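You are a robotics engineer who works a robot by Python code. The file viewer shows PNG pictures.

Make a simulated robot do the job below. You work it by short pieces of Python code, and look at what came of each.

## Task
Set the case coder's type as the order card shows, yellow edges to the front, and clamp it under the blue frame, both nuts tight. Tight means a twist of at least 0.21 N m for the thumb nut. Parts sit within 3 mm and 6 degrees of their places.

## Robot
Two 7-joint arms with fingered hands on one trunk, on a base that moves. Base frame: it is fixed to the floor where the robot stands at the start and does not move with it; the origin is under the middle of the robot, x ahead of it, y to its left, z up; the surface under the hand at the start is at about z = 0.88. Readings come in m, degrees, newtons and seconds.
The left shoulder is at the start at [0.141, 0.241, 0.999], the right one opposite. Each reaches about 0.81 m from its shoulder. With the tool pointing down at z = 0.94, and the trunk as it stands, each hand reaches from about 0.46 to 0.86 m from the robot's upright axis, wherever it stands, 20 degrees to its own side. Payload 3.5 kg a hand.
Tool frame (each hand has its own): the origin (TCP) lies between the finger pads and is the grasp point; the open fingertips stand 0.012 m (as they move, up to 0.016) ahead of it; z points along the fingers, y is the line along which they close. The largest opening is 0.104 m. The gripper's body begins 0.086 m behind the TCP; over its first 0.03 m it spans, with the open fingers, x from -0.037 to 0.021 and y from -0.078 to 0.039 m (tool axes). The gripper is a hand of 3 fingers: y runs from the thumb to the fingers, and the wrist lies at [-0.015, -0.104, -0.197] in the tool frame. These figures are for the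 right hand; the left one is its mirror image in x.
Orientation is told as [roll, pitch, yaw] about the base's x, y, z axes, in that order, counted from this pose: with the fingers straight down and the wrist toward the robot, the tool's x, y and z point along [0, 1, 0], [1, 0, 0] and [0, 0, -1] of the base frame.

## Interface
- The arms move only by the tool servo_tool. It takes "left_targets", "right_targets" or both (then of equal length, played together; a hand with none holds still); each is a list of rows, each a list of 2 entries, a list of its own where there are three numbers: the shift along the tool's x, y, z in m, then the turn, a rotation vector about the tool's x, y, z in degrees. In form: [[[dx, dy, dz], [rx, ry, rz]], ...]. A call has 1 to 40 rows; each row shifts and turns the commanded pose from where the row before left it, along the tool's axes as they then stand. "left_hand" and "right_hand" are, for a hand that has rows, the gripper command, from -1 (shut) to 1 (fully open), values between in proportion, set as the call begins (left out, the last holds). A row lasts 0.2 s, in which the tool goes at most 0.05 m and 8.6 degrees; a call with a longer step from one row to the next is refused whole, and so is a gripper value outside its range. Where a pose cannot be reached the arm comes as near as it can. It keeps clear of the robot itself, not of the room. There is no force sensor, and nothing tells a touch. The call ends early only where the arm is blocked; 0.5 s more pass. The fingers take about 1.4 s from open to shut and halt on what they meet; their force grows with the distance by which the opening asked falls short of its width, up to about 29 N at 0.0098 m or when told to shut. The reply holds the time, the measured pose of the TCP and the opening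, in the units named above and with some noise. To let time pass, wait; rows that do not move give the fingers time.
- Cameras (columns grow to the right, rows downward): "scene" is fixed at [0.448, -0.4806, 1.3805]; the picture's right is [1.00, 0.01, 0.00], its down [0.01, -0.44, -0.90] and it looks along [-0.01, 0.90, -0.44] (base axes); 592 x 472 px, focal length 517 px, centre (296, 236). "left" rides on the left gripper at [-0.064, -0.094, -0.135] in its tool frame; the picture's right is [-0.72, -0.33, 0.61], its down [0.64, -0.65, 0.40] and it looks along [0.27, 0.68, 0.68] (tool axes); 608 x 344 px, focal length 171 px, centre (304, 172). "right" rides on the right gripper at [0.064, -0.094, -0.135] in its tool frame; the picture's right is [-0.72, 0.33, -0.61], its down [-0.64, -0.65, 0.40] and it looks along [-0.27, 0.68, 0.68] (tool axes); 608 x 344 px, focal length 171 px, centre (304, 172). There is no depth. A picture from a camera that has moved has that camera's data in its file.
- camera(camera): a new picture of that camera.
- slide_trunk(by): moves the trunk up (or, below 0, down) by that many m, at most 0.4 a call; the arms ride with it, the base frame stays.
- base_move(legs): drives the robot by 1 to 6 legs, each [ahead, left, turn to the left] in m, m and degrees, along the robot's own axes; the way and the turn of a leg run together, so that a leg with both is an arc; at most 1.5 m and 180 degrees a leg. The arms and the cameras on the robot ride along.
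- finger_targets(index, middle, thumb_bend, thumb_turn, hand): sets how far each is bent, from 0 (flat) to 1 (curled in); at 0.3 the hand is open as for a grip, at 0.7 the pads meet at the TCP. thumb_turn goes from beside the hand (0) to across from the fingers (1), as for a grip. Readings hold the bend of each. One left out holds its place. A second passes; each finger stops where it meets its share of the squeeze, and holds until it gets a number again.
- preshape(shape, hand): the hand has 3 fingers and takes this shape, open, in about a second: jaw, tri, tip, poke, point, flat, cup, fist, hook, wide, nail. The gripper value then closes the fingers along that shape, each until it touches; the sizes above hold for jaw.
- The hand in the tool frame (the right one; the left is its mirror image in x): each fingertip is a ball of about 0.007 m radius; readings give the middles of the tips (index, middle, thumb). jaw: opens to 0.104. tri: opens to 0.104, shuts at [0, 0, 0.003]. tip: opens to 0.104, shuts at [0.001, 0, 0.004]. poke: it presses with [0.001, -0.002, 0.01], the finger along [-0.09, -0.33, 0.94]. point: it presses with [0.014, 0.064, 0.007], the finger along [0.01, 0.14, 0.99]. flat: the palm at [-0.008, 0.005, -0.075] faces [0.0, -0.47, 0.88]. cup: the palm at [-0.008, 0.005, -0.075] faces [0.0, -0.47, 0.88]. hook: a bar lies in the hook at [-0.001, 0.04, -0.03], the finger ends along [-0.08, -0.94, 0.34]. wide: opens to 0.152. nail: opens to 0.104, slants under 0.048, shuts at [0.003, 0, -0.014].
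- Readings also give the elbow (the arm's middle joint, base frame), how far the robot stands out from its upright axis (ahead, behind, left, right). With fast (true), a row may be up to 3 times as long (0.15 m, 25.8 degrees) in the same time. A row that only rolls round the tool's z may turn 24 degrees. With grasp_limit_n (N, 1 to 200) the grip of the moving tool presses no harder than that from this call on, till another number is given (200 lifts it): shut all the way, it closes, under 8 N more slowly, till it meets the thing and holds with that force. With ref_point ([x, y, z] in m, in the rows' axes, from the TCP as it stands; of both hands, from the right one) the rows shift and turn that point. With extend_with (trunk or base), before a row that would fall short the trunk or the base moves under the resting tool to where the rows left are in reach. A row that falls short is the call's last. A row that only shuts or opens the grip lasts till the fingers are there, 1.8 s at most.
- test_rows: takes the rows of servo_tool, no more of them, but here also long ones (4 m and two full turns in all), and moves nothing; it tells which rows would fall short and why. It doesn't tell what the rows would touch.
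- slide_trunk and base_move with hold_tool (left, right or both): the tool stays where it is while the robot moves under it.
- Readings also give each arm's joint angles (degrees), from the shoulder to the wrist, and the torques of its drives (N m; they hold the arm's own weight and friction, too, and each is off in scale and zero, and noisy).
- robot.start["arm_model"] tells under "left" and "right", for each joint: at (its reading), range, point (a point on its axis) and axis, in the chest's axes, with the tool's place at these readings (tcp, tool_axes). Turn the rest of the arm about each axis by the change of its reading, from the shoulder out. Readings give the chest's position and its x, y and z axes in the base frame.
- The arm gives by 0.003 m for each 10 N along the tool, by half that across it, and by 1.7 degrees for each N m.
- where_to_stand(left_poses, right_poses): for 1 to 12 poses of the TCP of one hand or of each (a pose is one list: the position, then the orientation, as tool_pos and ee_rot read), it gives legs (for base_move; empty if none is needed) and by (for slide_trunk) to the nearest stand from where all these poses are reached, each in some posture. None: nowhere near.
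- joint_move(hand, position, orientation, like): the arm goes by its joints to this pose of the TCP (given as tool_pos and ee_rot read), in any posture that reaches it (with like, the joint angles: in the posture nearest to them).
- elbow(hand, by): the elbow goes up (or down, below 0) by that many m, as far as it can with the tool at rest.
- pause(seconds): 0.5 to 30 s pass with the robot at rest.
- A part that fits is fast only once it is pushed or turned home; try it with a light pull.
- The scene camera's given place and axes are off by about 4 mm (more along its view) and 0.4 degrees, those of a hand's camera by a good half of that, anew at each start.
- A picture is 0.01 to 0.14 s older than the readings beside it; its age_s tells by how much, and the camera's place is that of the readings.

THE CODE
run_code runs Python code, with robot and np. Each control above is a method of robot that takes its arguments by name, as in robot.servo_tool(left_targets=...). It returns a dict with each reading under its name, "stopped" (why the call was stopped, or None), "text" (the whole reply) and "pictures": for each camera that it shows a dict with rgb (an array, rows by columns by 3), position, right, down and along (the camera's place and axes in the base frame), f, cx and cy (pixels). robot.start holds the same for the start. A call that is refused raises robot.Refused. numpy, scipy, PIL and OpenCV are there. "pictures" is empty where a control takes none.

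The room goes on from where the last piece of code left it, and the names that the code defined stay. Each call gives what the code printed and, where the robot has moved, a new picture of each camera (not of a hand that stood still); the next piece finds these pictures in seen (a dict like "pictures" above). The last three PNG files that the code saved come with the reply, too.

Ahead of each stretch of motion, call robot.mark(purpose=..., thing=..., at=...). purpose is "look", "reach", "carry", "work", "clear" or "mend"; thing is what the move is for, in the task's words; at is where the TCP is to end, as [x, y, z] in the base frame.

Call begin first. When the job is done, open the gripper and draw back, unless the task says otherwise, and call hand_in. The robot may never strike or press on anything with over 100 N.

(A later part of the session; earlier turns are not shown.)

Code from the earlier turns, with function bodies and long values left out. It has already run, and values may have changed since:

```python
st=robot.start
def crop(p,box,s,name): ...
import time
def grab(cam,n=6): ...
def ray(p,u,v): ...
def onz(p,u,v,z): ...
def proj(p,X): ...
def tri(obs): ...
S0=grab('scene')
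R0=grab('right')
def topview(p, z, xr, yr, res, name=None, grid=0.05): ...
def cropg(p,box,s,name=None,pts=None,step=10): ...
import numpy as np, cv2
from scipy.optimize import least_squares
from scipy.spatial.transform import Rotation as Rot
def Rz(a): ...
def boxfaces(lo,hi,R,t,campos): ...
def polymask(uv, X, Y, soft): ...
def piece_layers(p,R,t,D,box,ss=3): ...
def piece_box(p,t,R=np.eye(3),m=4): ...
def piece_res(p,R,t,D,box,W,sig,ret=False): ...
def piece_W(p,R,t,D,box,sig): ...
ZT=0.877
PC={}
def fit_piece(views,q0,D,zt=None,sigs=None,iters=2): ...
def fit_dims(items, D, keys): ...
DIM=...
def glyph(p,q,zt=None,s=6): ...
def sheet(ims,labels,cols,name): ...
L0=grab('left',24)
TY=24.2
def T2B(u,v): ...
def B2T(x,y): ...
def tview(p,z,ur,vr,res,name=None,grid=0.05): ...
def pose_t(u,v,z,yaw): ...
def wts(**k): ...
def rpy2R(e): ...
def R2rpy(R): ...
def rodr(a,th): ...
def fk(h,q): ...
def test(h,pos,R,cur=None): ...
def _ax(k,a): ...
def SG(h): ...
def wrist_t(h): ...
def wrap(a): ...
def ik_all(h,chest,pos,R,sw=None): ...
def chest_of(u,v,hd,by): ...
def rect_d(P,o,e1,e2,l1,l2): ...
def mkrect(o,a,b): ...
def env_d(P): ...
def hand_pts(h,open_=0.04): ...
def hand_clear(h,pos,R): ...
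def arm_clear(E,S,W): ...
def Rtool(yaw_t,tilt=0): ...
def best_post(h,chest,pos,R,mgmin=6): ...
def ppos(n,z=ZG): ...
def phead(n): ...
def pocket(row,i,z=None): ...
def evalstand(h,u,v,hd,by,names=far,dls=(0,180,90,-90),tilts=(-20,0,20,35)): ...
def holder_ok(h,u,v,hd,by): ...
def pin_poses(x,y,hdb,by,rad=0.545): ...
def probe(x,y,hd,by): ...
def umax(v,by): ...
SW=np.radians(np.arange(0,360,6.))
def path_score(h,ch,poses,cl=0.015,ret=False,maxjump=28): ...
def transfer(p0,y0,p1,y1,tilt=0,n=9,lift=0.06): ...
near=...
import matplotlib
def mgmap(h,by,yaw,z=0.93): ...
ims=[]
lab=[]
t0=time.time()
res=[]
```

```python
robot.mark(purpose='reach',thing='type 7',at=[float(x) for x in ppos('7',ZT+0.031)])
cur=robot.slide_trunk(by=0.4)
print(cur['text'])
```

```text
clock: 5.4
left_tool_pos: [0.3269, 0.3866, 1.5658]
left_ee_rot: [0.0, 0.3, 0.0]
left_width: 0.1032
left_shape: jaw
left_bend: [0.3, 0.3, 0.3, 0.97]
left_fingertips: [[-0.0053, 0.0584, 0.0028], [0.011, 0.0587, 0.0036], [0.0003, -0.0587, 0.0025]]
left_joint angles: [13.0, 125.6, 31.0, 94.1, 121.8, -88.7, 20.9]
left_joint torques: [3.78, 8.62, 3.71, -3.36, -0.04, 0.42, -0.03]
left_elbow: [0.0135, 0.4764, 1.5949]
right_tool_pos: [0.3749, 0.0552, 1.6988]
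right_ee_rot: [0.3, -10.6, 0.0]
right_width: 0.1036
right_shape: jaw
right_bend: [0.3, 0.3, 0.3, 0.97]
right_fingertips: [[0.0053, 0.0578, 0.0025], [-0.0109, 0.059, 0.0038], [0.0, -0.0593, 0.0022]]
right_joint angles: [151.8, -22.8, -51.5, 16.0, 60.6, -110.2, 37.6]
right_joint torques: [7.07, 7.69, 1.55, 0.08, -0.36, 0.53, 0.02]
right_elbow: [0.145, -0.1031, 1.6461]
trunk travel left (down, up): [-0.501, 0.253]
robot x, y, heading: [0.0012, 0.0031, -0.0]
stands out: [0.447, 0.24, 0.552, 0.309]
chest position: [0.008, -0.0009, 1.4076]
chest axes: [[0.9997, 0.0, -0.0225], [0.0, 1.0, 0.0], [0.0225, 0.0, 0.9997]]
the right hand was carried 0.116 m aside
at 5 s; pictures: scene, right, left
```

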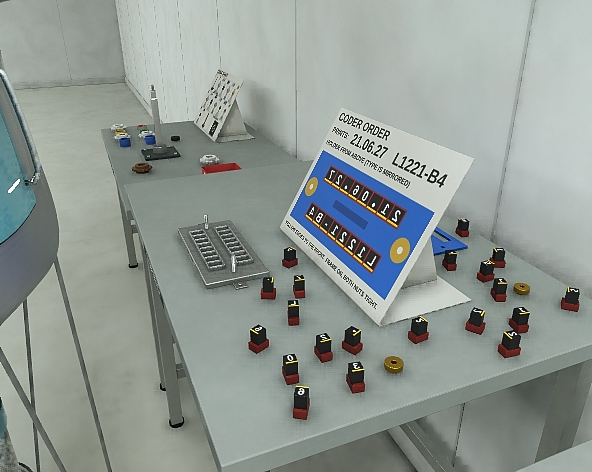

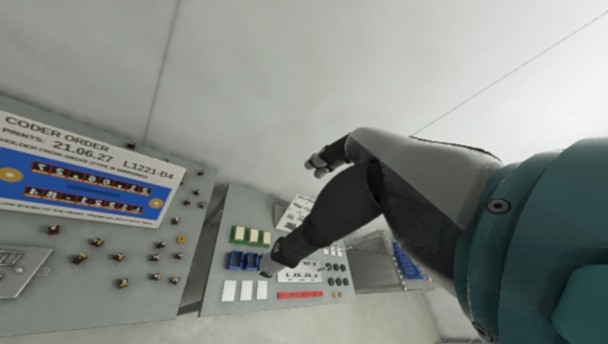

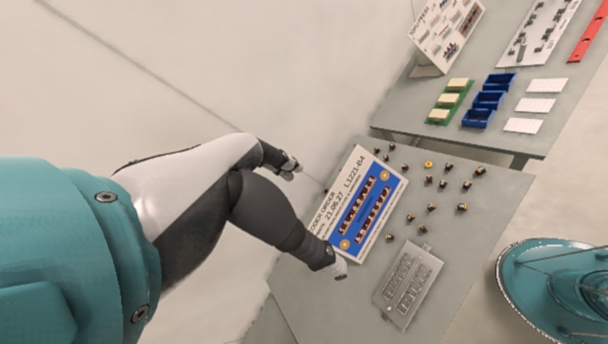

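```python
S1=grab('scene',4);S1['sig']=.3;R1=grab('right',8);L1=grab('left',8)
def chest_of(u,v,hd,by):
    th=np.interp(by,[-0.1,0,0.05,0.2,0.3,0.4,0.5,0.7],[28,19.86,16.5,7.5,3.6,1.29,0,0])
    Rb=Rz(TY+hd);x,y=T2B(u,v)
    return np.array([x,y,1.0065+by])+Rb@[0.362*np.sin(np.radians(th)),0,0],Rb@_ax('y',np.radians(th))
cropg(S1,(170,205,290,300),10,'a.png')
cropg(R1,(0,90,220,310),5,'b.png')
def transfer(p0,y0,p1,y1,tilt=0,n=9,lift=0.06,bulge=0):
    out=[(p0,Rtool(y0,tilt))]
    for s in np.linspace(0,1,n):
        out.append((p0+(p1-p0)*s+[0,0,lift]+np.r_[T2B(bulge*np.sin(np.pi*s),0),0],Rtool(y0+(y1-y0)*s,tilt)))
    return out+[(p1,Rtool(y1,tilt))]
ZG=ZT+0.031
def ppos(n,z=None): return np.array([PC[n][0],PC[n][1],ZG if z is None else z])
for u,v,hd in [(0.06,0.25,35),(0.03,0.25,30),(0.05,0.28,25),(0.0,0.22,30)]:
    ch=chest_of(u,v,hd,0.4);print(u,v,hd)
    for n,dl,r,i in near:
        s,P=path_score('right',ch,transfer(ppos(n),(phead(n)+dl+90)%360-90,pocket(r,i),dl,lift=0.045,bulge=0.02),ret=True)
        print('  ',n,round(s),*([] if P is None else [P[0,:7].round(),P[-1,:7].round(),P[:,3].max().round()]))
```

```text
0.06 0.25 35
   7 29 [-16.  67. -23.  96.  93. -24. -51.] [  65.   15. -114.   86.   31.  -82.  130.] 115.0
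   L 14 [-25.  17.  37. 101.  63. -74. -72.] [-15.  17. -31. 118. -29. -82.  71.] 130.0
   6 11 [-46.  -1.  38. 119.  45. -45. -32.] [ -0.   0. -24. 100. -32. -78.  60.] 132.0
   0 16 [ -37.   22.   49.   88.   80.  -83. -100.] [ -2.   6. -25. 103. -29. -80.  62.] 128.0
   .a 25 [ -13.   65.  -13.   58.  119.  -71. -125.] [  5.   2. -30.  95. -30. -81.  66.] 119.0
   2a 22 [-31.  37.  35.  80.  87. -77. -99.] [ 11.   4. -36.  91. -26. -84.  71.] 122.0
   2e 46 [-14.  29.  37.  79.  40. -48. -13.] [  61.   30. -101.   74.  110.  -67. -112.] 93.0
   4 30 [-10.  16.  -1. 105.   2. -59.  23.] [  57.   11.  -85.   49.  101.  -79. -115.] 114.0
   - 22 [  42.   64.  -84.   84.  113.  -62. -119.] [ -1.   1. -35. 100. -35. -85.  69.] 122.0
0.03 0.25 30
   7 34 [  4.  61. -34.  86.  93. -34. -55.] [  62.   12. -107.   77.   27.  -78.  118.] 106.0
   L 20 [-19.  29.  23.  93.  68. -67. -67.] [ -6.  18. -33. 112. -24. -81.  68.] 124.0
   6 17 [-38.   6.  33. 116.  40. -50. -26.] [  8.   1. -27.  92. -27. -77.  59.] 127.0
   0 23 [-30.  32.  38.  83.  82. -80. -96.] [  9.  10. -34.  96. -21. -80.  66.] 120.0
   .a 26 [  23.   62.  -48.   41.  124.  -76. -129.] [ 18.   9. -43.  87. -18. -82.  74.] 110.0
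   2a 26 [-21.  52.  13.  71.  99. -68. -99.] [ 21.   6. -45.  82. -17. -82.  75.] 114.0
   2e 40 [ -3.  39.  19.  68.  43. -43.  -7.] [  66.   20. -107.   58.  119.  -71. -122.] 82.0
   4 -99
   - 24 [  55.   54.  -95.   71.  118.  -67. -125.] [  6.   1. -38.  94. -30. -83.  68.] 114.0
0.05 0.28 25
   7 33 [  4.  58. -30.  86.  91. -40. -59.] [  62.   11. -109.   82.   26.  -79.  119.] 108.0
   L 18 [-19.  34.  17.  92.  72. -65. -68.] [ -5.  23. -40. 115. -21. -81.  71.] 125.0
   6 17 [-37.   8.  34. 114.  45. -52. -32.] [  3.  -2. -26.  95. -30. -74.  54.] 127.0
   0 23 [-24.  84. -39.  80. -10.  37.  45.] [ 13.  18. -47.  99. -15. -82.  73.] 121.0
   .a 27 [  31.   59.  -56.   36.  123.  -78. -133.] [ 13.   7. -42.  91. -21. -81.  68.] 112.0
   2a 26 [ -16.   60.   -3.   68.  110.  -64. -104.] [ 19.   7. -49.  87. -18. -82.  74.] 115.0
   2e 40 [ -1.  42.  11.  67.  48. -41.  -8.] [  63.   20. -103.   63.  112.  -73. -120.] 82.0
   4 20 [  2.  26. -17.  97.   8. -56.  28.] [  59.   -3.  -88.   31.  102.  -84. -127.] 106.0
   - 25 [  56.   53.  -97.   72.  117.  -68. -126.] [  4.   3. -42.  98. -30. -83.  67.] 116.0
0.0 0.22 30
   7 30 [ 15.  57. -40.  80.  92. -37. -54.] [ 53.   7. -88.  63.  18. -76. 102.] 97.0
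   L 27 [ -8.  64. -24.  89.  96. -30. -56.] [ -2.  10. -29. 105. -24. -79.  62.] 117.0
   6 20 [-35.  14.  25. 114.  32. -48. -12.] [ 17.   1. -31.  81. -24. -76.  63.] 124.0
   0 29 [-25.  36.  31.  83.  82. -76. -91.] [ 18.  10. -38.  86. -16. -79.  69.] 114.0
   .a 25 [  30.   52.  -33.   29.  103.  -83. -128.] [ 25.   4. -42.  76. -16. -78.  73.] 102.0
   2a 34 [-10.  60.  -9.  68. 111. -59. -99.] [  62.   11. -104.   70.   28.  -73.  113.] 106.0
   2e 32 [  4.  46.   0.  63.  45. -37.   5.] [  61.    9.  -94.   35.  111.  -83. -130.] 76.0
   4 -99
   - 24 [  55.   46.  -90.   59.  117.  -73. -127.] [ 20.   5. -49.  84. -18. -85.  79.] 106.0
at 5 s; pictures: a.png, b.png
```

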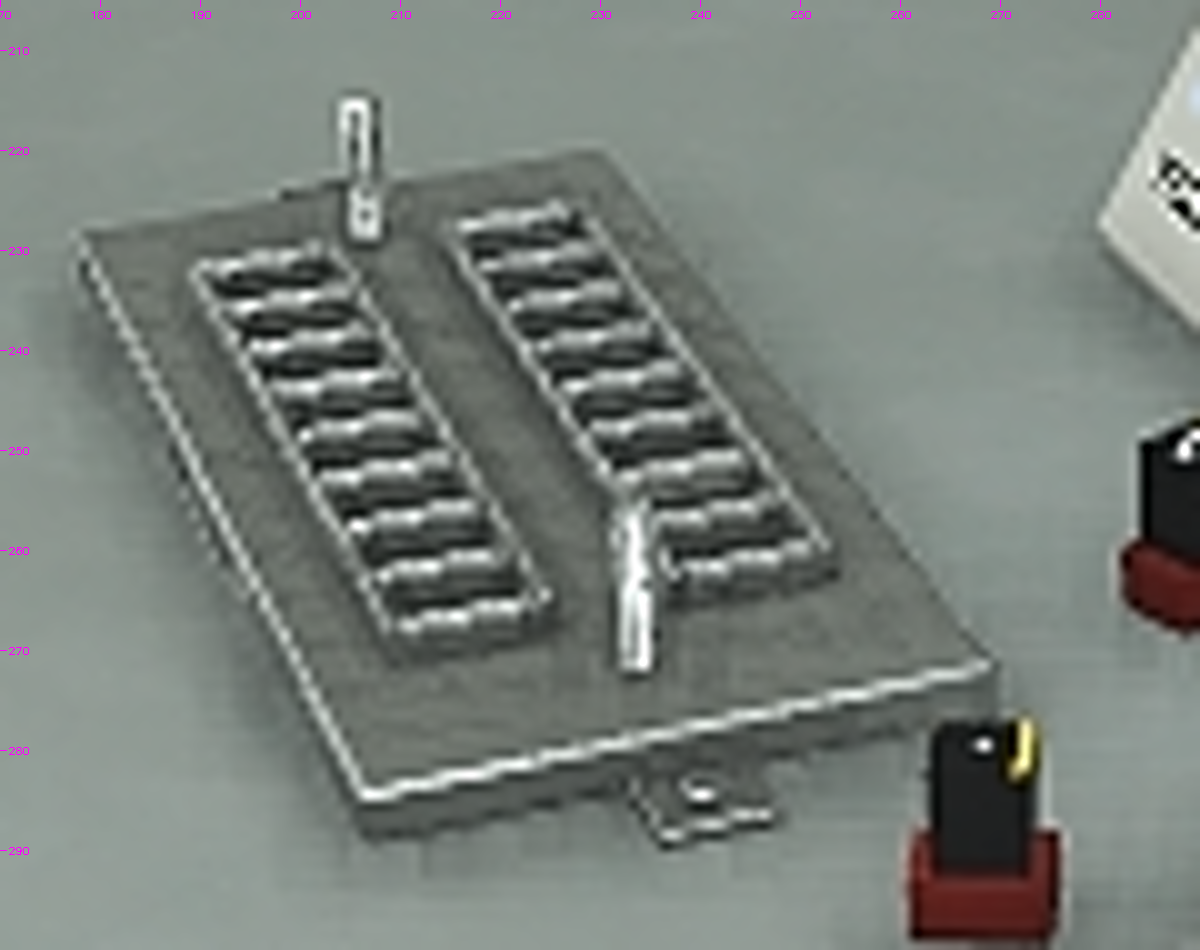

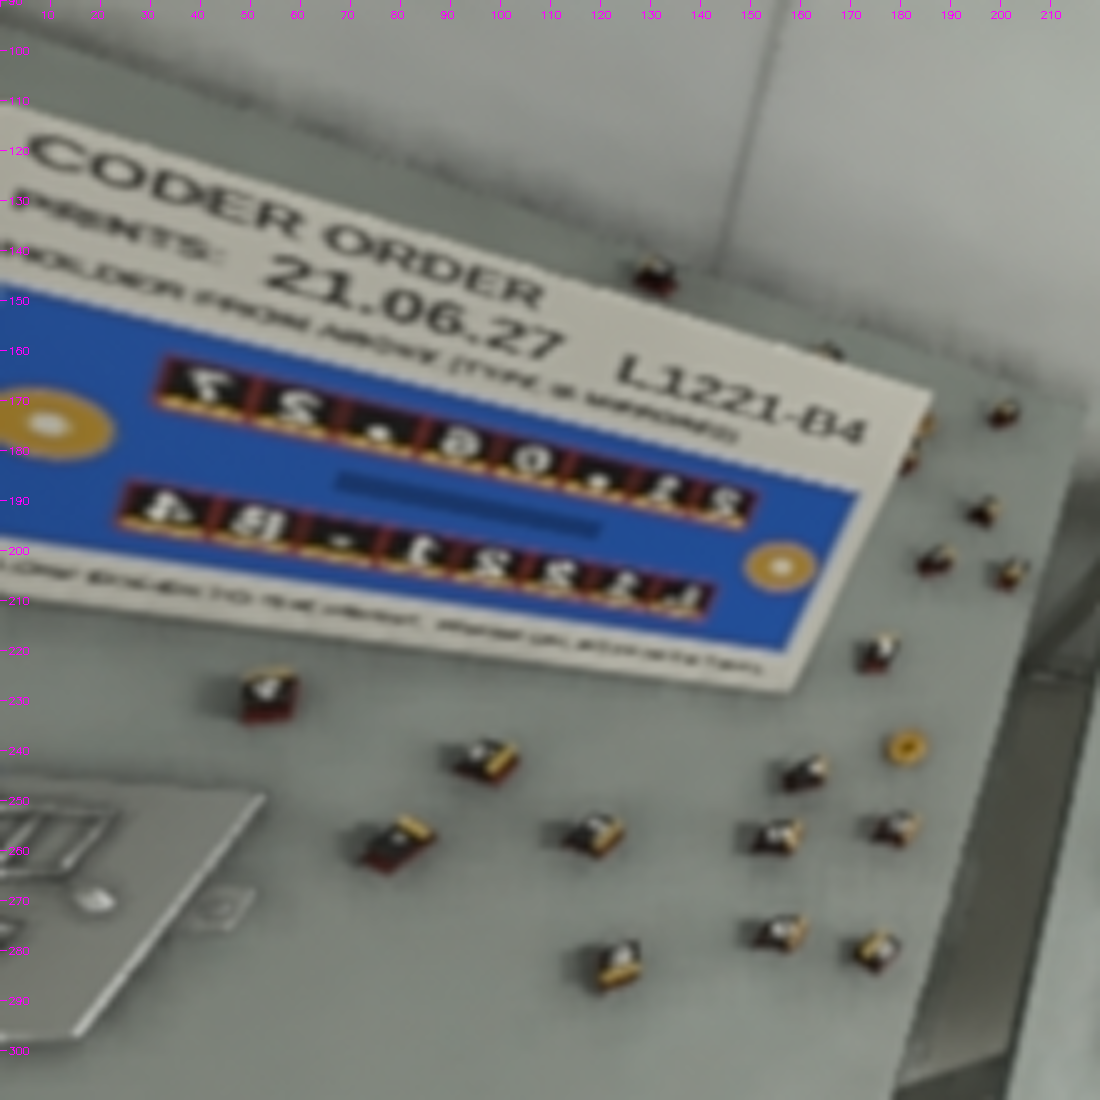

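```python
def leg_to(u,v,hd):
    x,y,th=cur['robot x, y, heading'];tx,ty=T2B(u,v);dth=wrap(TY+hd-th)
    d=Rz(-th-dth/2)@[tx-x,ty-y,0];k=1 if abs(dth)<1e-3 else np.radians(dth/2)/np.sin(np.radians(dth/2))
    return [float(d[0]*k),float(d[1]*k),float(dth)]
lg=leg_to(0.05,0.27,27);print(lg,T2B(0.05,0.27))
cur=robot.base_move(legs=[lg]);print(cur['text'])
```

```text
[0.056005003641690365, 0.27549594921467674, 51.19999999999999] [-0.0651  0.2668]
clock: 8.5
left_tool_pos: [-0.1618, 0.7586, 1.565]
left_ee_rot: [-0.1, 0.2, 51.3]
left_width: 0.1032
left_shape: jaw
left_bend: [0.3, 0.3, 0.3, 0.97]
left_fingertips: [[-0.0053, 0.0584, 0.0028], [0.011, 0.0587, 0.0036], [0.0003, -0.0587, 0.0025]]
left_joint angles: [13.0, 125.6, 31.0, 94.1, 121.8, -88.7, 20.9]
left_joint torques: [3.84, 8.26, 3.75, -3.07, -0.16, 0.49, 0.03]
left_elbow: [-0.4289, 0.5723, 1.5932]
right_tool_pos: [0.1258, 0.5899, 1.7002]
right_ee_rot: [0.1, -10.7, 51.5]
right_width: 0.1036
right_shape: jaw
right_bend: [0.3, 0.3, 0.3, 0.97]
right_fingertips: [[0.0053, 0.0578, 0.0025], [-0.0109, 0.059, 0.0038], [0.0, -0.0593, 0.0022]]
right_joint angles: [152.3, -22.4, -55.6, 16.1, 65.0, -109.7, 37.9]
right_joint torques: [7.33, 7.64, 1.14, -0.35, -0.36, 0.6, 0.04]
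right_elbow: [0.105, 0.3112, 1.649]
trunk travel left (down, up): [-0.501, 0.253]
robot x, y, heading: [-0.0663, 0.2614, 51.4]
stands out: [0.447, 0.24, 0.552, 0.309]
chest position: [-0.0617, 0.269, 1.4076]
chest axes: [[0.6244, 0.7808, -0.0224], [-0.781, 0.6245, -0.0005], [0.0136, 0.0178, 0.9997]]
at 8 s; pictures: scene, right, left
```

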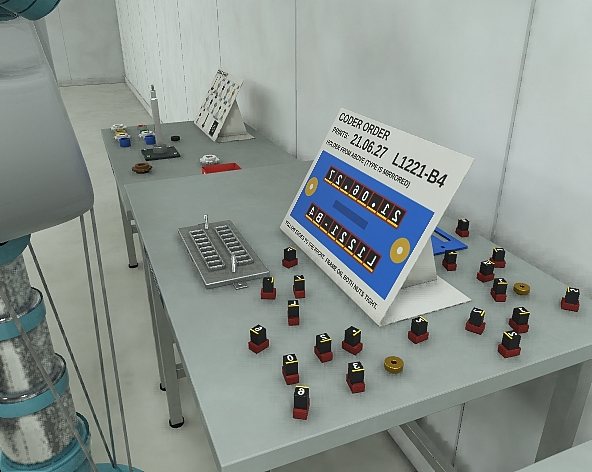

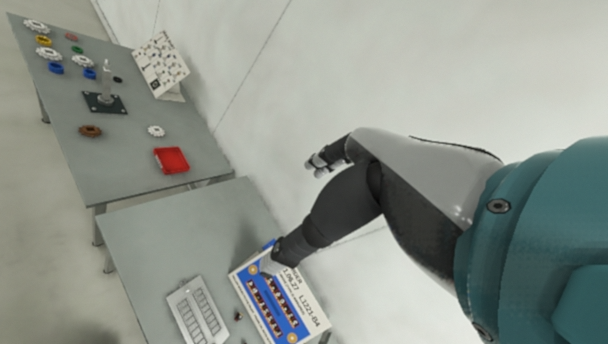

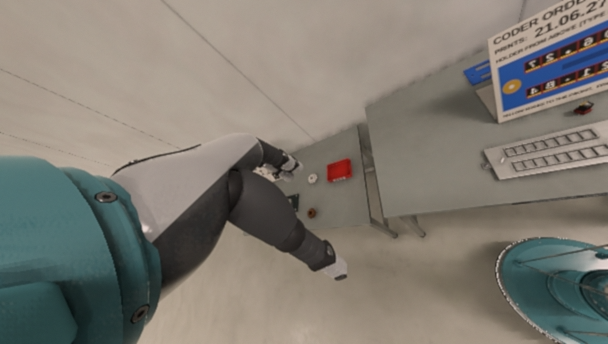

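```python
def chest_now(c=None):
    c=c or cur;return np.array(c['chest position']),np.array(c['chest axes']).T
def tool(h,c=None):
    c=c or cur;return np.array(c[h+'_tool_pos']),rpy2R(c[h+'_ee_rot'])
def fkw(h,q,ch):
    p,R,P,A=fk(h,q);c,Rc=ch
    return c+Rc@p,Rc@R,c+P@Rc.T
def jpath_check(h,q0,q1,ch,n=21,verbose=False):
    out=[]
    for s in np.linspace(0,1,n):
        p,R,P=fkw(h,np.array(q0)+(np.array(q1)-q0)*s,ch)
        out.append([*(p@Rz(TY)),hand_clear(h,p,R),arm_clear(P[3][None],P[1],P[5])[0]])
    out=np.array(out)
    if verbose: print(out.round(3))
    return out[:,3].min(),out[:,4].min(),out[:,2].min()
def postures(h,pos,R,ch=None,mgmin=12):
    Q,E,S,W,mg=ik_all(h,ch or chest_now(),pos,R,np.radians(np.arange(0,360,10.)));c=arm_clear(E,S,W)
    for q,e,m,cc in zip(Q,E,mg,c):
        if m>mgmin: print(q.round(),(e@Rz(TY)).round(3),round(m),round(cc,3))
hov=ppos('7')+[0,0,0.08];Rh=Rtool(phead('7'))
postures('right',hov,Rh)
```

```text
[  81.   78. -124.  102.  119.  -17.  -56.] [ 0.386 -0.156  1.377] 23 0.186
[ 42.  80. -79. 102. 105. -24. -48.] [ 0.366 -0.168  1.35 ] 42 0.186
[ 11.  76. -42. 102.  96. -32. -45.] [ 0.345 -0.174  1.32 ] 42 0.186
[ -2.  70. -22. 102.  90. -40. -44.] [ 0.326 -0.174  1.29 ] 42 0.186
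[ -8.  62. -11. 102.  84. -48. -45.] [ 0.307 -0.167  1.26 ] 42 0.186
[ -9.  55.  -3. 102.  79. -56. -46.] [ 0.291 -0.155  1.231] 42 0.186
[ -9.  47.   4. 102.  74. -64. -48.] [ 0.276 -0.137  1.203] 42 0.186
[ -8.  40.  10. 102.  69. -71. -51.] [ 0.264 -0.114  1.178] 42 0.186
[ -6.  33.  15. 102.  64. -79. -54.] [ 0.256 -0.087  1.156] 36 0.176
[ -3.  26.  21. 102.  59. -86. -58.] [ 0.25  -0.056  1.139] 29 0.159
[ -0.  19.  26. 102.  53. -92. -63.] [ 0.248 -0.023  1.125] 23 0.145
[  4.  12.  32. 102.  46. -98. -68.] [0.25  0.012 1.117] 17 0.137
[  76.  -11.  118.  102.  -48.  -97. -151.] [0.422 0.225 1.315] 12 0.186
[  82.   -7.  125.  102.  -54.  -91. -156.] [0.439 0.213 1.344] 16 0.186
[  81.   78. -124.  102.  -61.   17.  124.] [ 0.386 -0.156  1.377] 23 0.186
[ 42.  80. -79. 102. -75.  24. 132.] [ 0.366 -0.168  1.35 ] 40 0.186
[ 11.  76. -42. 102. -84.  32. 135.] [ 0.345 -0.174  1.32 ] 37 0.186
[ -2.  70. -22. 102. -90.  40. 136.] [ 0.326 -0.174  1.29 ] 36 0.186
[ -8.  62. -11. 102. -96.  48. 135.] [ 0.307 -0.167  1.26 ] 37 0.186
[  -9.   55.   -3.  102. -101.   56.  134.] [ 0.291 -0.155  1.231] 38 0.186
[  -9.   47.    4.  102. -106.   64.  132.] [ 0.276 -0.137  1.203] 40 0.186
[  -8.   40.   10.  102. -111.   71.  129.] [ 0.264 -0.114  1.178] 42 0.186
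[  -6.   33.   15.  102. -116.   79.  126.] [ 0.256 -0.087  1.156] 36 0.176
[  -3.   26.   21.  102. -121.   86.  122.] [ 0.25  -0.056  1.139] 29 0.159
[  -0.   19.   26.  102. -127.   92.  117.] [ 0.248 -0.023  1.125] 23 0.145
[   4.   12.   32.  102. -134.   98.  112.] [0.25  0.012 1.117] 17 0.137
[ 76. -11. 118. 102. 132.  97.  29.] [0.422 0.225 1.315] 12 0.186
[ 82.  -7. 125. 102. 126.  91.  24.] [0.439 0.213 1.344] 16 0.186
[ 88.  -2. 132. 102. 120.  84.  20.] [0.453 0.195 1.372] 15 0.186
at 8 s; pictures: none, as the robot has not moved
```

```python
like=[-8,42,8,102,70,-69,-50]
print(jpath_check('right',cur['right_joint angles'],like,chest_now(),11,True))
F=lambda a:[float(x) for x in a]
cur=robot.joint_move(hand='right',position=F(hov),orientation=F(R2rpy(Rh)),like=F(like));print(cur['text'])
```

```text
[[0.356 0.487 1.699 0.602 0.575]
 [0.416 0.513 1.636 0.54  0.575]
 [0.47  0.527 1.564 0.488 0.514]
 [0.519 0.525 1.485 0.426 0.428]
 [0.56  0.508 1.398 0.338 0.352]
 [0.592 0.472 1.307 0.242 0.283]
 [0.61  0.417 1.214 0.152 0.203]
 [0.612 0.346 1.129 0.1   0.14 ]
 [0.597 0.264 1.06  0.082 0.129]
 [0.57  0.18  1.013 0.082 0.151]
 [0.536 0.105 0.99  0.102 0.186]]
(np.float64(0.08164662472192097), np.float64(0.1287817156226908), np.float64(0.9901612356326253))
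clock: 13.9
left_tool_pos: [-0.1613, 0.7583, 1.5656]
left_ee_rot: [-0.1, 0.2, 51.3]
left_width: 0.1032
left_shape: jaw
left_bend: [0.3, 0.3, 0.3, 0.97]
left_fingertips: [[-0.0053, 0.0584, 0.0028], [0.011, 0.0587, 0.0036], [0.0003, -0.0587, 0.0025]]
left_joint angles: [13.0, 125.6, 31.0, 94.0, 121.8, -88.8, 20.9]
left_joint torques: [4.0, 8.88, 3.57, -3.15, -0.16, 0.49, 0.02]
left_elbow: [-0.4289, 0.5723, 1.5932]
right_tool_pos: [0.4443, 0.3123, 0.9881]
right_ee_rot: [-0.2, -0.1, 99.3]
right_width: 0.1036
right_shape: jaw
right_bend: [0.3, 0.3, 0.3, 0.97]
right_fingertips: [[0.0053, 0.0578, 0.0025], [-0.0109, 0.059, 0.0038], [0.0, -0.0593, 0.0022]]
right_joint angles: [-8.8, 42.9, 7.9, 102.2, 70.9, -68.5, -49.7]
right_joint torques: [4.36, 9.57, 4.63, 3.85, 0.57, 0.39, 0.05]
right_elbow: [0.2948, -0.0066, 1.1849]
trunk travel left (down, up): [-0.501, 0.253]
robot x, y, heading: [-0.0663, 0.2615, 51.4]
stands out: [0.422, 0.24, 0.551, 0.524]
chest position: [-0.0611, 0.2694, 1.4074]
chest axes: [[0.6243, 0.7809, -0.0226], [-0.7811, 0.6244, -0.0001], [0.0141, 0.0177, 0.9997]]
at 14 s; pictures: scene, right
```

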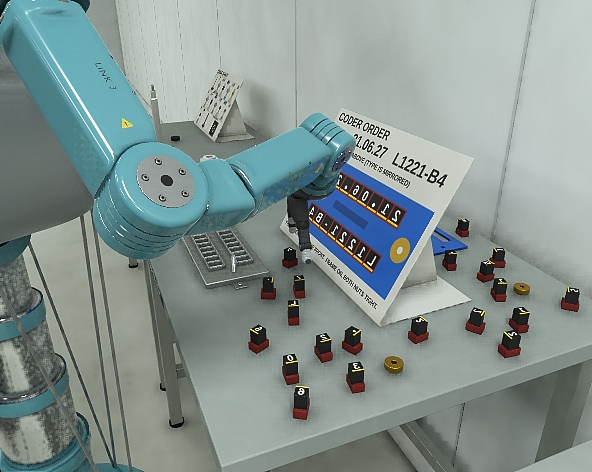

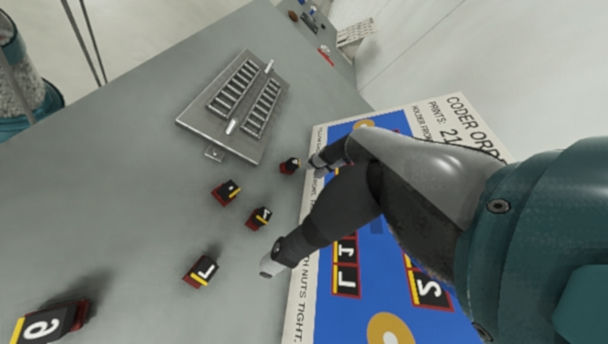

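```python
R2=grab('right',12);R2['sig']=.8
def camR(p): return np.stack([p['right'],p['down'],p['along']],1)
def mount(p,c,h='right'):
    tp,tR=tool(h,c);return tR.T@(p['position']-tp),np.degrees(Rot.from_matrix(tR.T@camR(p)).as_rotvec())
print(mount(R0,st),mount(R2,cur),mount(seen['right'],cur))
for i in range(3):
    r=robot.camera(camera='right');print(r.keys(),r.get('right_tool_pos'),r['pictures']['right']['position'],r.get('clock'))
cropg(R2,(150,30,350,300),5,'a.png',pts=[proj(R2,ppos(n,ZT+DIM['H'])) for n in ['7','L','-','4']]+[proj(R2,tool('right')[0]+tool('right')[1]@t) for t in cur['right_fingertips']])
for n in ['7','L','-','4','6']:
    q,e=fit_piece([R2],PC[n],DIM);print(n,q,q-PC[n],e)
```

```text
(array([ 0.0646, -0.0947, -0.1354]), array([-38.8809,  48.0036, 134.4027])) (array([ 0.0643, -0.0943, -0.1361]), array([-38.7898,  47.9682, 134.2769])) (array([ 0.0643, -0.0943, -0.1361]), array([-38.7898,  47.9682, 134.2769]))
dict_keys(['stopped', 'text', 'taken', 'pictures']) None [0.3957 0.2085 1.1238] None
dict_keys(['stopped', 'text', 'taken', 'pictures']) None [0.3957 0.2085 1.1238] None
dict_keys(['stopped', 'text', 'taken', 'pictures']) None [0.3957 0.2085 1.1238] None
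7 [ 0.4378  0.3111 98.5734] [-0.0067 -0.0003 -0.867 ] 12.836102816121418
L [ 0.4444  0.2401 71.9684] [  0.009    0.0097 -22.1981] 20.670459908287512
- [  0.3835   0.3129 178.2972] [-0.0061  0.0097 -1.5343] 4.162563926794689
4 [  0.4185   0.4218 232.3208] [-0.0071  0.0022  7.5961] 12.6163798890586
6 [ 0.3824  0.1542 85.0978] [-0.0009 -0.0044 37.7027] 24.137351844760417
at 14 s; pictures: a.png
```

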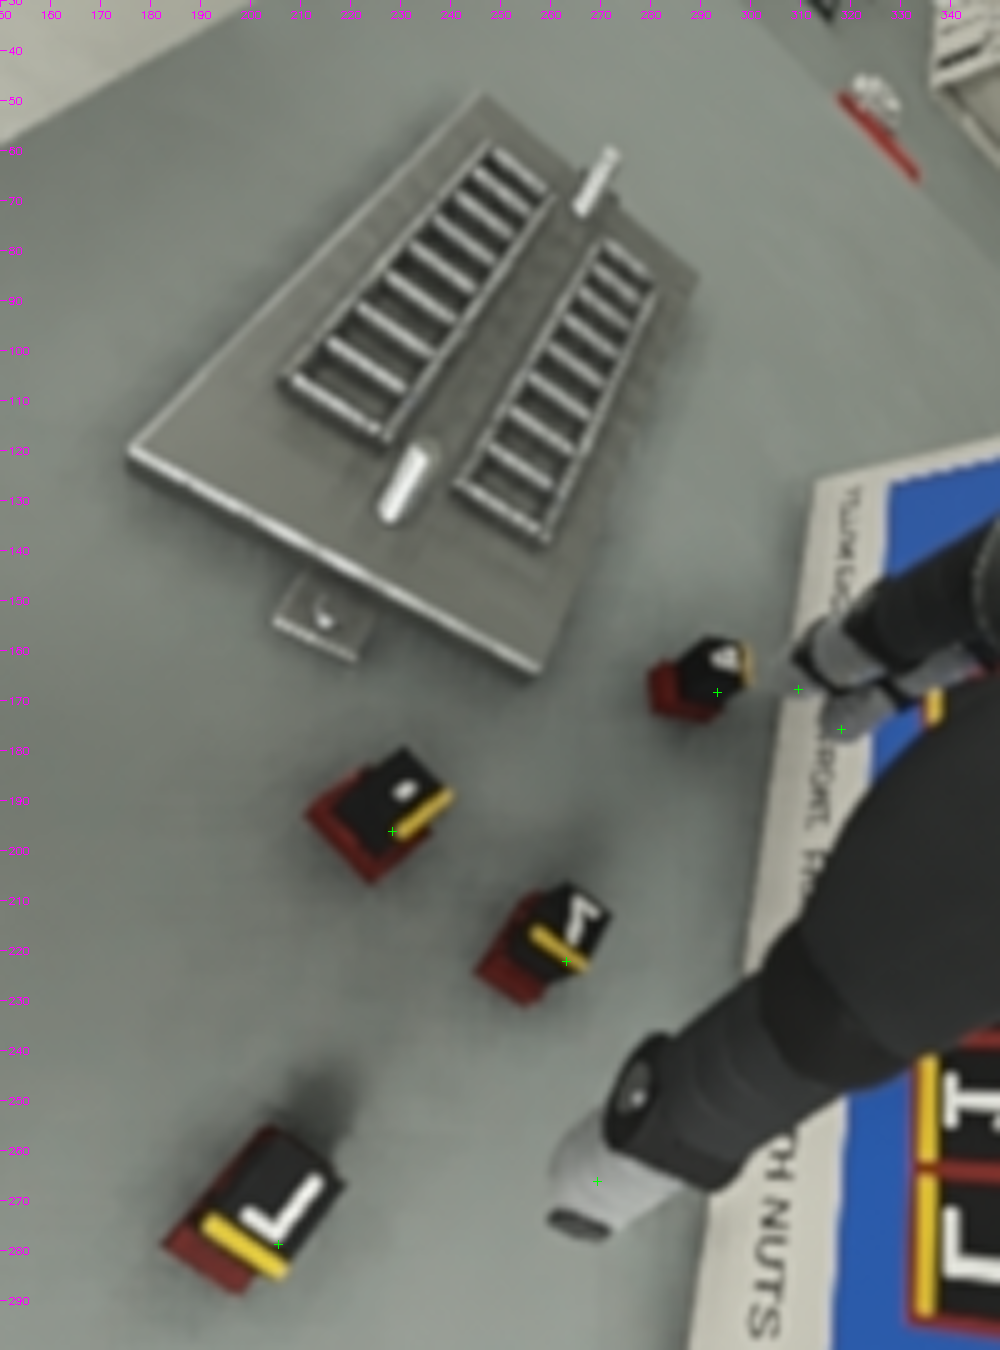

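```python
CAL={'scene':np.zeros(6),'right':np.zeros(6),'left':np.zeros(6)}
def corr(p,cam=None,c=None):
    cam=cam or p['cam'];c=CAL[cam] if c is None else c
    raw=p.get('raw',p);R=camR(raw);U,_,Vt=np.linalg.svd(R);R=U@Vt
    R2_=R@Rot.from_rotvec(np.radians(c[3:])).as_matrix();q=dict(p)
    q.update(position=raw['position']+R@c[:3]*1e-3,right=R2_[:,0],down=R2_[:,1],along=R2_[:,2],raw=raw,cam=cam)
    return q
for p,c in [(S0,'scene'),(S1,'scene'),(R0,'right'),(R1,'right'),(R2,'right'),(L0,'left'),(L1,'left')]: p['cam']=c;p['sig']={'scene':.3,'right':.8,'left':.7}[c]
PRI=np.array([[95,32,30],[32,32,32],[200,170,70]],float)
def coarse(p,q,zt,rad=12):
    t=np.array([q[0],q[1],zt]);R=Rz(q[2]);b=piece_box(p,t,R,3);Ls=cv2.GaussianBlur(piece_layers(p,R,t,DIM,b),(0,0),max(p['sig'],.3))
    h,w=p['rgb'].shape[:2];B=(max(0,b[0]-rad),max(0,b[1]-rad),min(w,b[2]+rad),min(h,b[3]+rad))
    I=p['rgb'][B[1]:B[3],B[0]:B[2]].astype(np.float32);bg=np.median(I.reshape(-1,3),0)
    T=(Ls[...,:3]@PRI+(1-Ls[...,:3].sum(-1))[...,None]*bg+Ls[...,3:]*60).astype(np.float32)
    M=cv2.matchTemplate(I,T,cv2.TM_SQDIFF);y,x=np.unravel_index(M.argmin(),M.shape)
    uv=proj(p,t+[0,0,.02])+[B[0]+x-b[0],B[1]+y-b[1]];X=onz(p,*uv,zt+.02)
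    return np.array([X[0],X[1],q[2]])
def locate(p,q,zt=None,rad=12):
    zt=ZT if zt is None else zt
    if rad: q=coarse(p,q,zt,rad)
    return fit_piece([p],q,DIM,zt)
def show_fit(p,q,zt=None,s=6):
    zt=ZT if zt is None else zt
    t=np.array([q[0],q[1],zt]);R=Rz(q[2]);return draw_piece(p,R,t,s)
def draw_piece(p,R,t,s=6,m=6):
    b=piece_box(p,t,R,m);im=cv2.resize(p['rgb'][b[1]:b[3],b[0]:b[2]],None,fx=s,fy=s,interpolation=cv2.INTER_CUBIC).copy();D=DIM
    for lo,hi in [([-D['bl']/2,-D['bw']/2,0],[D['bl']/2,D['bw']/2,D['bh']]),([-D['sl']/2,-D['sw']/2,D['bh']],[D['sl']/2,D['sw']/2,D['H']])]:
        for k,V in boxfaces(lo,hi,R,t,p['position']):
            cv2.polylines(im,[np.int32(((proj(p,V)-b[:2])*s-.5)*16)],True,(0,255,0),1,cv2.LINE_AA,4)
    return im
DIM['yw']=0.002
OBS=[];ims=[];lab=[]
VIEWS=dict(S0=S0,R0=R0,L0=L0,R2=R2)
for vn,ns in dict(S0=list(PC),R0=['7','L','6','2a','.a','0','3','9','2e','2b','2c','1a','5'],L0=['4','-','7','L','6','2a','.a','0','3','9','2e','2c'],R2=['7','L','-','4']).items():
    p=VIEWS[vn]
    for n in ns:
        q,e=locate(p,PC[n],rad=0 if vn=='S0' else (12 if vn=='R2' else 5))
        OBS.append((vn,n,proj(p,[q[0],q[1],ZT+.02]),q[2]))
        if vn!='S0': ims.append(show_fit(p,q,s=4));lab.append('%s %s %.0f'%(vn,n,q[2]))
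sheet(ims,lab,8,'a.png')
```

```text
at 14 s; pictures: none, as the robot has not moved
```

View /workdir/runs/start0/a.png

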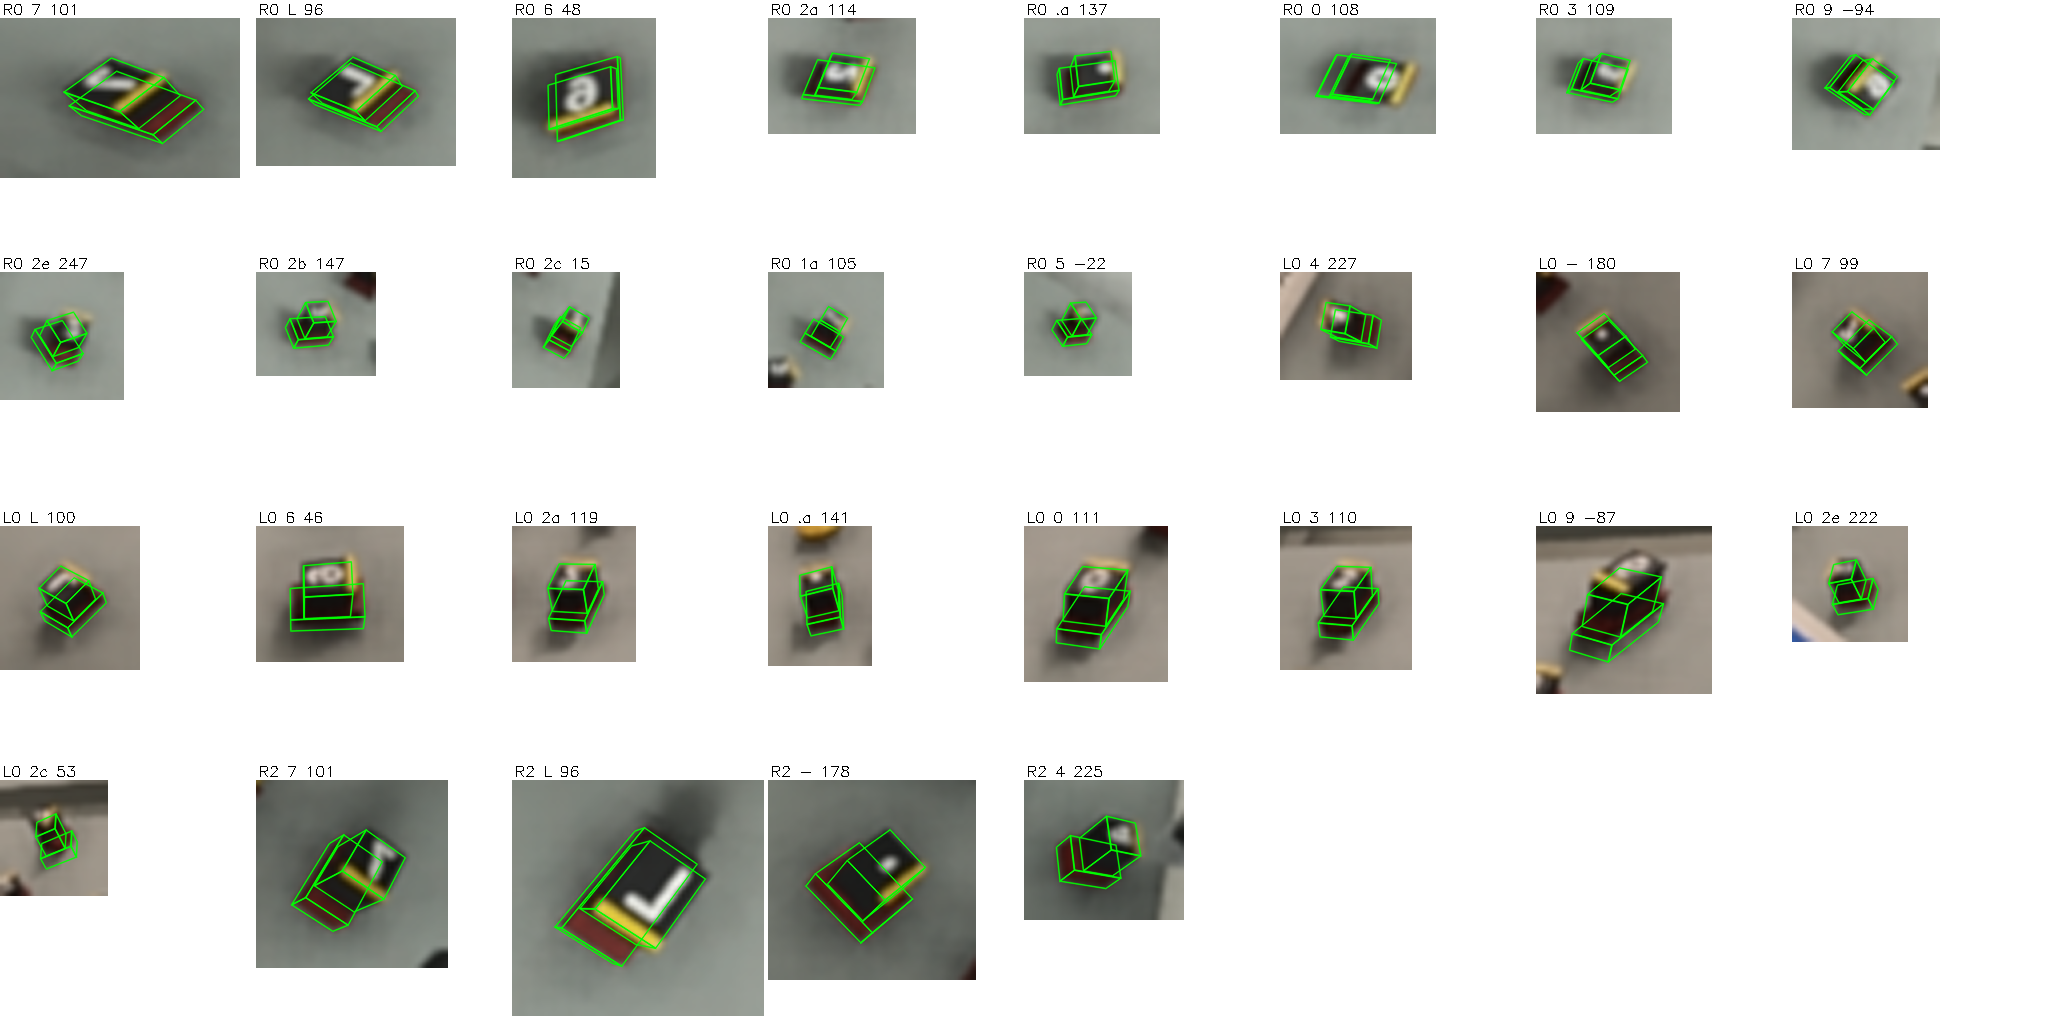

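```python
VIEWS.update(S1=S1,R1=R1)
LM=[('S1','hFR',(206.5,284.7)),('L0','hFR',(432,254.3)),('R2','hFR',(175.7,120)),
    ('S1','hBR',(269,271.2)),('L0','hBR',(372.7,217.5)),('R2','hBR',(257.7,164)),('R1','hBR',(53,249.3)),
    ('S1','hBL',(230,220)),('L0','hBL',(311.3,318)),('R2','hBL',(289.8,85)),('S1','hFL',(177.8,228.6)),('R2','hFL',(246,48.3)),
    ('S1','cTR',(474,158.3)),('R0','cTR',(224,51)),('L0','cTR',(291.7,60.5)),('R1','cTR',(186.6,168.3)),
    ('S1','cBR',(380,326.5)),('R0','cBR',(178.3,177.7)),('L0','cBR',(381.7,130)),('R1','cBR',(158.7,228.3)),
    ('S1','cBL',(279.7,227.5)),('R2','cBL',(313.2,125.8))]
STAND={'R2':1}
def bundle(OBS,LM,stand_sig=0.01,verbose=True):
    names=sorted({o[1] for o in OBS});lms=sorted({o[1] for o in LM});cams=['scene','right','left'];ns=max(STAND.values())
    x0=np.r_[np.concatenate([CAL[c] for c in cams]),ZT*1e3,np.zeros(3*ns),np.concatenate([PC[n][:2]*1e3 for n in names]),
       np.concatenate([tri([(VIEWS[v],*uv) for v,l,uv in LM if l==k])[0]*1e3 for k in lms])]
    def un(x):
        cal={c:x[6*i:6*i+6] for i,c in enumerate(cams)};zt=x[18]*1e-3;so=x[19:19+3*ns].reshape(-1,3);k=19+3*ns
        pp={n:x[k+2*i:k+2*i+2]*1e-3 for i,n in enumerate(names)};k+=2*len(names)
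        return cal,zt,so,pp,{n:x[k+3*i:k+3*i+3]*1e-3 for i,n in enumerate(lms)}
    def f(x):
        cal,zt,so,pp,ll=un(x);V={k:corr(p,None,cal[p['cam']]) for k,p in VIEWS.items()}
        def pr(v,X):
            if STAND.get(v,0): s=so[STAND[v]-1];X=Rz(s[2]*0.1)@X+[s[0]*1e-3,s[1]*1e-3,0]
            return proj(V[v],X)
        r=[(pr(v,np.r_[pp[n],zt+.02])-uv)/0.25 for v,n,uv,_ in OBS]+[(pr(v,ll[n])-uv)/0.5 for v,n,uv in LM]
        return np.r_[np.concatenate(r),cal['scene']/[4,4,6,.4,.4,.4],cal['right']/[2.2,2.2,3,.25,.25,.25],cal['left']/[2.2,2.2,3,.25,.25,.25],so.ravel()/stand_sig]
    r=least_squares(f,x0,loss='cauchy',f_scale=2.5,x_scale='jac');out=un(r.x)
    sd=np.sqrt(np.diag(np.linalg.inv(r.jac.T@r.jac)))
    if verbose:
        print('cost',r.cost,out[0],'zt',out[1],'stand',out[2]);print('sd',sd[:19+3*ns].round(2))
        e=r.fun[:2*len(OBS)].reshape(-1,2)*.25;e2=r.fun[2*len(OBS):2*len(OBS)+2*len(LM)].reshape(-1,2)*.5
        print([(o[0],o[1],x.round(1).tolist()) for o,x in zip(OBS+LM,np.r_[e,e2]) if np.abs(x).max()>.6]);print('rms',np.median(np.abs(e)))
    return out
o=bundle(OBS,LM,0.01);print(o[4]);o2=bundle(OBS,LM,5);print(o2[4])
```

```text
cost 65.84693083546789 {'scene': array([-2.2666,  1.8374,  5.9976,  0.5842, -0.1399,  0.2347]), 'right': array([-0.4373,  1.7411,  0.0556, -0.0016,  0.0357, -0.088 ]), 'left': array([ 1.0008, -1.3175, -1.8909,  0.0074,  0.0465, -0.0584])} zt 0.883873947457027 stand [[-0.     -0.     -0.0001]]
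sd [2.01 2.41 2.41 0.1  0.15 0.09 1.17 1.   1.39 0.14 0.11 0.14 1.54 1.53 1.57 0.18 0.17 0.15 2.38 0.01 0.01 0.01]
[('R0', '.a', [0.6, 0.0]), ('R0', '0', [5.2, 0.7]), ('R0', '2e', [1.1, -0.3]), ('L0', '3', [-0.1, 0.6]), ('L0', '9', [0.3, -2.5]), ('L0', '2c', [-0.6, -1.9]), ('L0', 'hBR', [-0.2, 0.7]), ('R1', 'hBR', [0.9, -0.8])]
rms 0.08823814981857936
{'cBL': array([0.3927, 0.6059, 0.8836]), 'cBR': array([0.5701, 0.2147, 0.8868]), 'cTR': array([0.7029, 0.2785, 1.1474]), 'hBL': array([0.2767, 0.6239, 0.8948]), 'hBR': array([0.3811, 0.3797, 0.8959]), 'hFL': array([0.165 , 0.5773, 0.8938]), 'hFR': array([0.2713, 0.3316, 0.8947])}
cost 64.48526027470311 {'scene': array([-1.3325,  0.8386,  6.8459,  0.5545, -0.1584,  0.2587]), 'right': array([-1.1468,  0.7182,  0.1483, -0.0285,  0.0641, -0.046 ]), 'left': array([ 0.5193, -1.1004, -1.2543,  0.011 , -0.001 , -0.0696])} zt 0.8840071994258333 stand [[-2.9612  0.8537 -2.1815]]
sd [2.37 2.49 2.8  0.1  0.15 0.1  1.67 1.57 1.84 0.14 0.12 0.14 1.74 1.8  1.95 0.18 0.17 0.16 2.36 2.5  2.57 1.56]
[('R0', '.a', [0.6, -0.0]), ('R0', '0', [5.2, 0.6]), ('R0', '2e', [1.1, -0.4]), ('L0', '9', [0.3, -2.5]), ('L0', '2c', [-0.5, -1.9]), ('L0', 'hBR', [-0.2, 0.7]), ('R1', 'hBR', [0.9, -0.7])]
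rms 0.07509957972732195
{'cBL': array([0.3928, 0.6087, 0.8826]), 'cBR': array([0.5707, 0.2157, 0.8869]), 'cTR': array([0.7035, 0.2793, 1.1475]), 'hBL': array([0.2771, 0.6242, 0.8953]), 'hBR': array([0.3817, 0.3805, 0.8961]), 'hFL': array([0.1664, 0.5755, 0.8952]), 'hFR': array([0.2719, 0.3323, 0.8949])}
at 14 s; pictures: none, as the robot has not moved
```

```python
def adopt(o):
    global ZT,ZG
    for c in CAL: CAL[c]=o[0][c].copy()
    ZT=o[1];ZG=ZT+0.031
    for n,xy in o[3].items(): PC[n][:2]=xy
    for k in VIEWS: VIEWS[k]=corr(VIEWS[k])
adopt(o)
for n in PC:
    a=[x[3] for x in OBS if x[1]==n and x[0]=='R2'] or [x[3] for x in OBS if x[1]==n and x[0]=='S0']
    PC[n][2]=a[0]
print({n:PC[n].round(4).tolist() for n in ['7','L','-','4']})
CMD={'right':(hov.copy(),Rh.copy()),'left':tool('left')}
def rows_of(h,poses,start=None):
    p0,R0_=start or CMD[h];out=[]
    for p,R in poses:
        out.append([F(R0_.T@(p-p0)),F(np.degrees(Rot.from_matrix(R0_.T@R).as_rotvec()))]);p0,R0_=p,R
    return out
def interp_pose(a,b,s):
    return a[0]+(b[0]-a[0])*s,a[1]@Rot.from_rotvec(Rot.from_matrix(a[1].T@b[1]).as_rotvec()*s).as_matrix()
def line(a,b,step=0.02,astep=7,ease=True):
    d=np.linalg.norm(b[0]-a[0]);an=np.degrees(Rot.from_matrix(a[1].T@b[1]).magnitude())
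    n=max(1,int(np.ceil(max(d/step,an/astep)*(1.5 if ease else 1))))
    s=np.arange(1,n+1)/n
    if ease: s=s*s*(3-2*s)
    return [interp_pose(a,b,x) for x in s]
def gval(w): return float(np.clip(2*w/0.104-1,-1,1))
def brief(h='right'):
    p,R=tool(h);c=CMD[h]
    print('t',cur['clock'],'stopped',cur['stopped'],'|',h,'pos',p,'rpy',cur[h+'_ee_rot'],'err mm',((p-c[0])*1e3).round(1),'deg',np.degrees(Rot.from_matrix(R@c[1].T).as_rotvec()).round(1),'w',cur[h+'_width'])
    print('   q',cur[h+'_joint angles'],'elbow(t)',(np.array(cur[h+'_elbow'])@Rz(TY)).round(3),'tau',cur[h+'_joint torques']);print('   tips',cur[h+'_fingertips'],cur[h+'_bend'])
    ex=[l for l in cur['text'].split('\n') if not any(l.startswith(k) for k in ['clock','left_','right_','trunk travel','robot x','stands out','chest '])]
    if ex: print('   ',ex)
def go(h,poses,hand=None,check=True,show=True,**kw):
    global cur
    rows=rows_of(h,poses)
    if check:
        t=robot.test_rows(**{h+'_targets':rows})['text']
        if not t.startswith('every row'): raise RuntimeError(t)
    k={h+'_targets':rows}
    if hand is not None: k[h+'_hand']=hand
    cur=robot.servo_tool(**k,**kw);CMD[h]=(poses[-1][0].copy(),poses[-1][1].copy())
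    if show: brief(h)
    return cur
def look(cam='right',n=8):
    p=grab(cam,n);p['cam']=cam;p['sig']={'scene':.3,'right':.8,'left':.7}[cam];p.pop('all');p['state']={k:v for k,v in cur.items() if k not in('pictures','text')}
    return corr(p)
XOFF=-0.0025
def grasp_pose(n,dl=0,tilt=0,h='right',zg=0.031):
    R=Rtool(phead(n)+dl,tilt);tipc=np.array([XOFF*-SG(h),0,0.006])
    return ppos(n,ZT+zg-0.006)-R@tipc,R
gp,gR=grasp_pose('7')
robot.mark(purpose='reach',thing='type 7',at=F(gp))
go('right',line(CMD['right'],(gp+[0,0,0.035],gR),0.012),hand=gval(0.036))
R3=look();VIEWS['R3']=R3;STAND['R3']=1;print(mount(R3['raw'],cur))
tp,tR=tool('right')
cropg(R3,(170,60,370,300),5,'a.png',pts=[proj(R3,ppos(n,ZT+DIM['H'])) for n in ['7','L','-','4']]+[proj(R3,tp+tR@t) for t in cur['right_fingertips']])
```

```text
{'7': [0.4395, 0.3149, 101.0743], 'L': [0.4305, 0.2326, 95.7386], '-': [0.3855, 0.3083, 178.3446], '4': [0.4208, 0.4262, 225.0477]}
t 15.4 stopped None | right pos [0.4374 0.314  0.9498] rpy [0.1, -0.1, 101.2] err mm [ 0.3 -0.4 -0.1] deg [0.1 0.1 0.1] w 0.0375
   q [-7.7, 40.2, 4.0, 96.5, 70.2, -65.4, -55.7] elbow(t) [ 0.263 -0.113  1.176] tau [4.51, 9.09, 4.49, 4.12, 0.53, 0.4, 0.09]
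   tips [[0.0063, 0.023, 0.0046], [-0.0111, 0.025, 0.0031], [-0.0004, -0.0269, 0.0035]] [0.58, 0.57, 0.56, 1.0]
    ["right joints allow a turn about the tool's z of: [90.0, -150.0]"]
(array([ 0.0643, -0.0942, -0.1341]), array([-38.8933,  47.7652, 134.3377]))
at 15 s; pictures: scene, right, a.png
```

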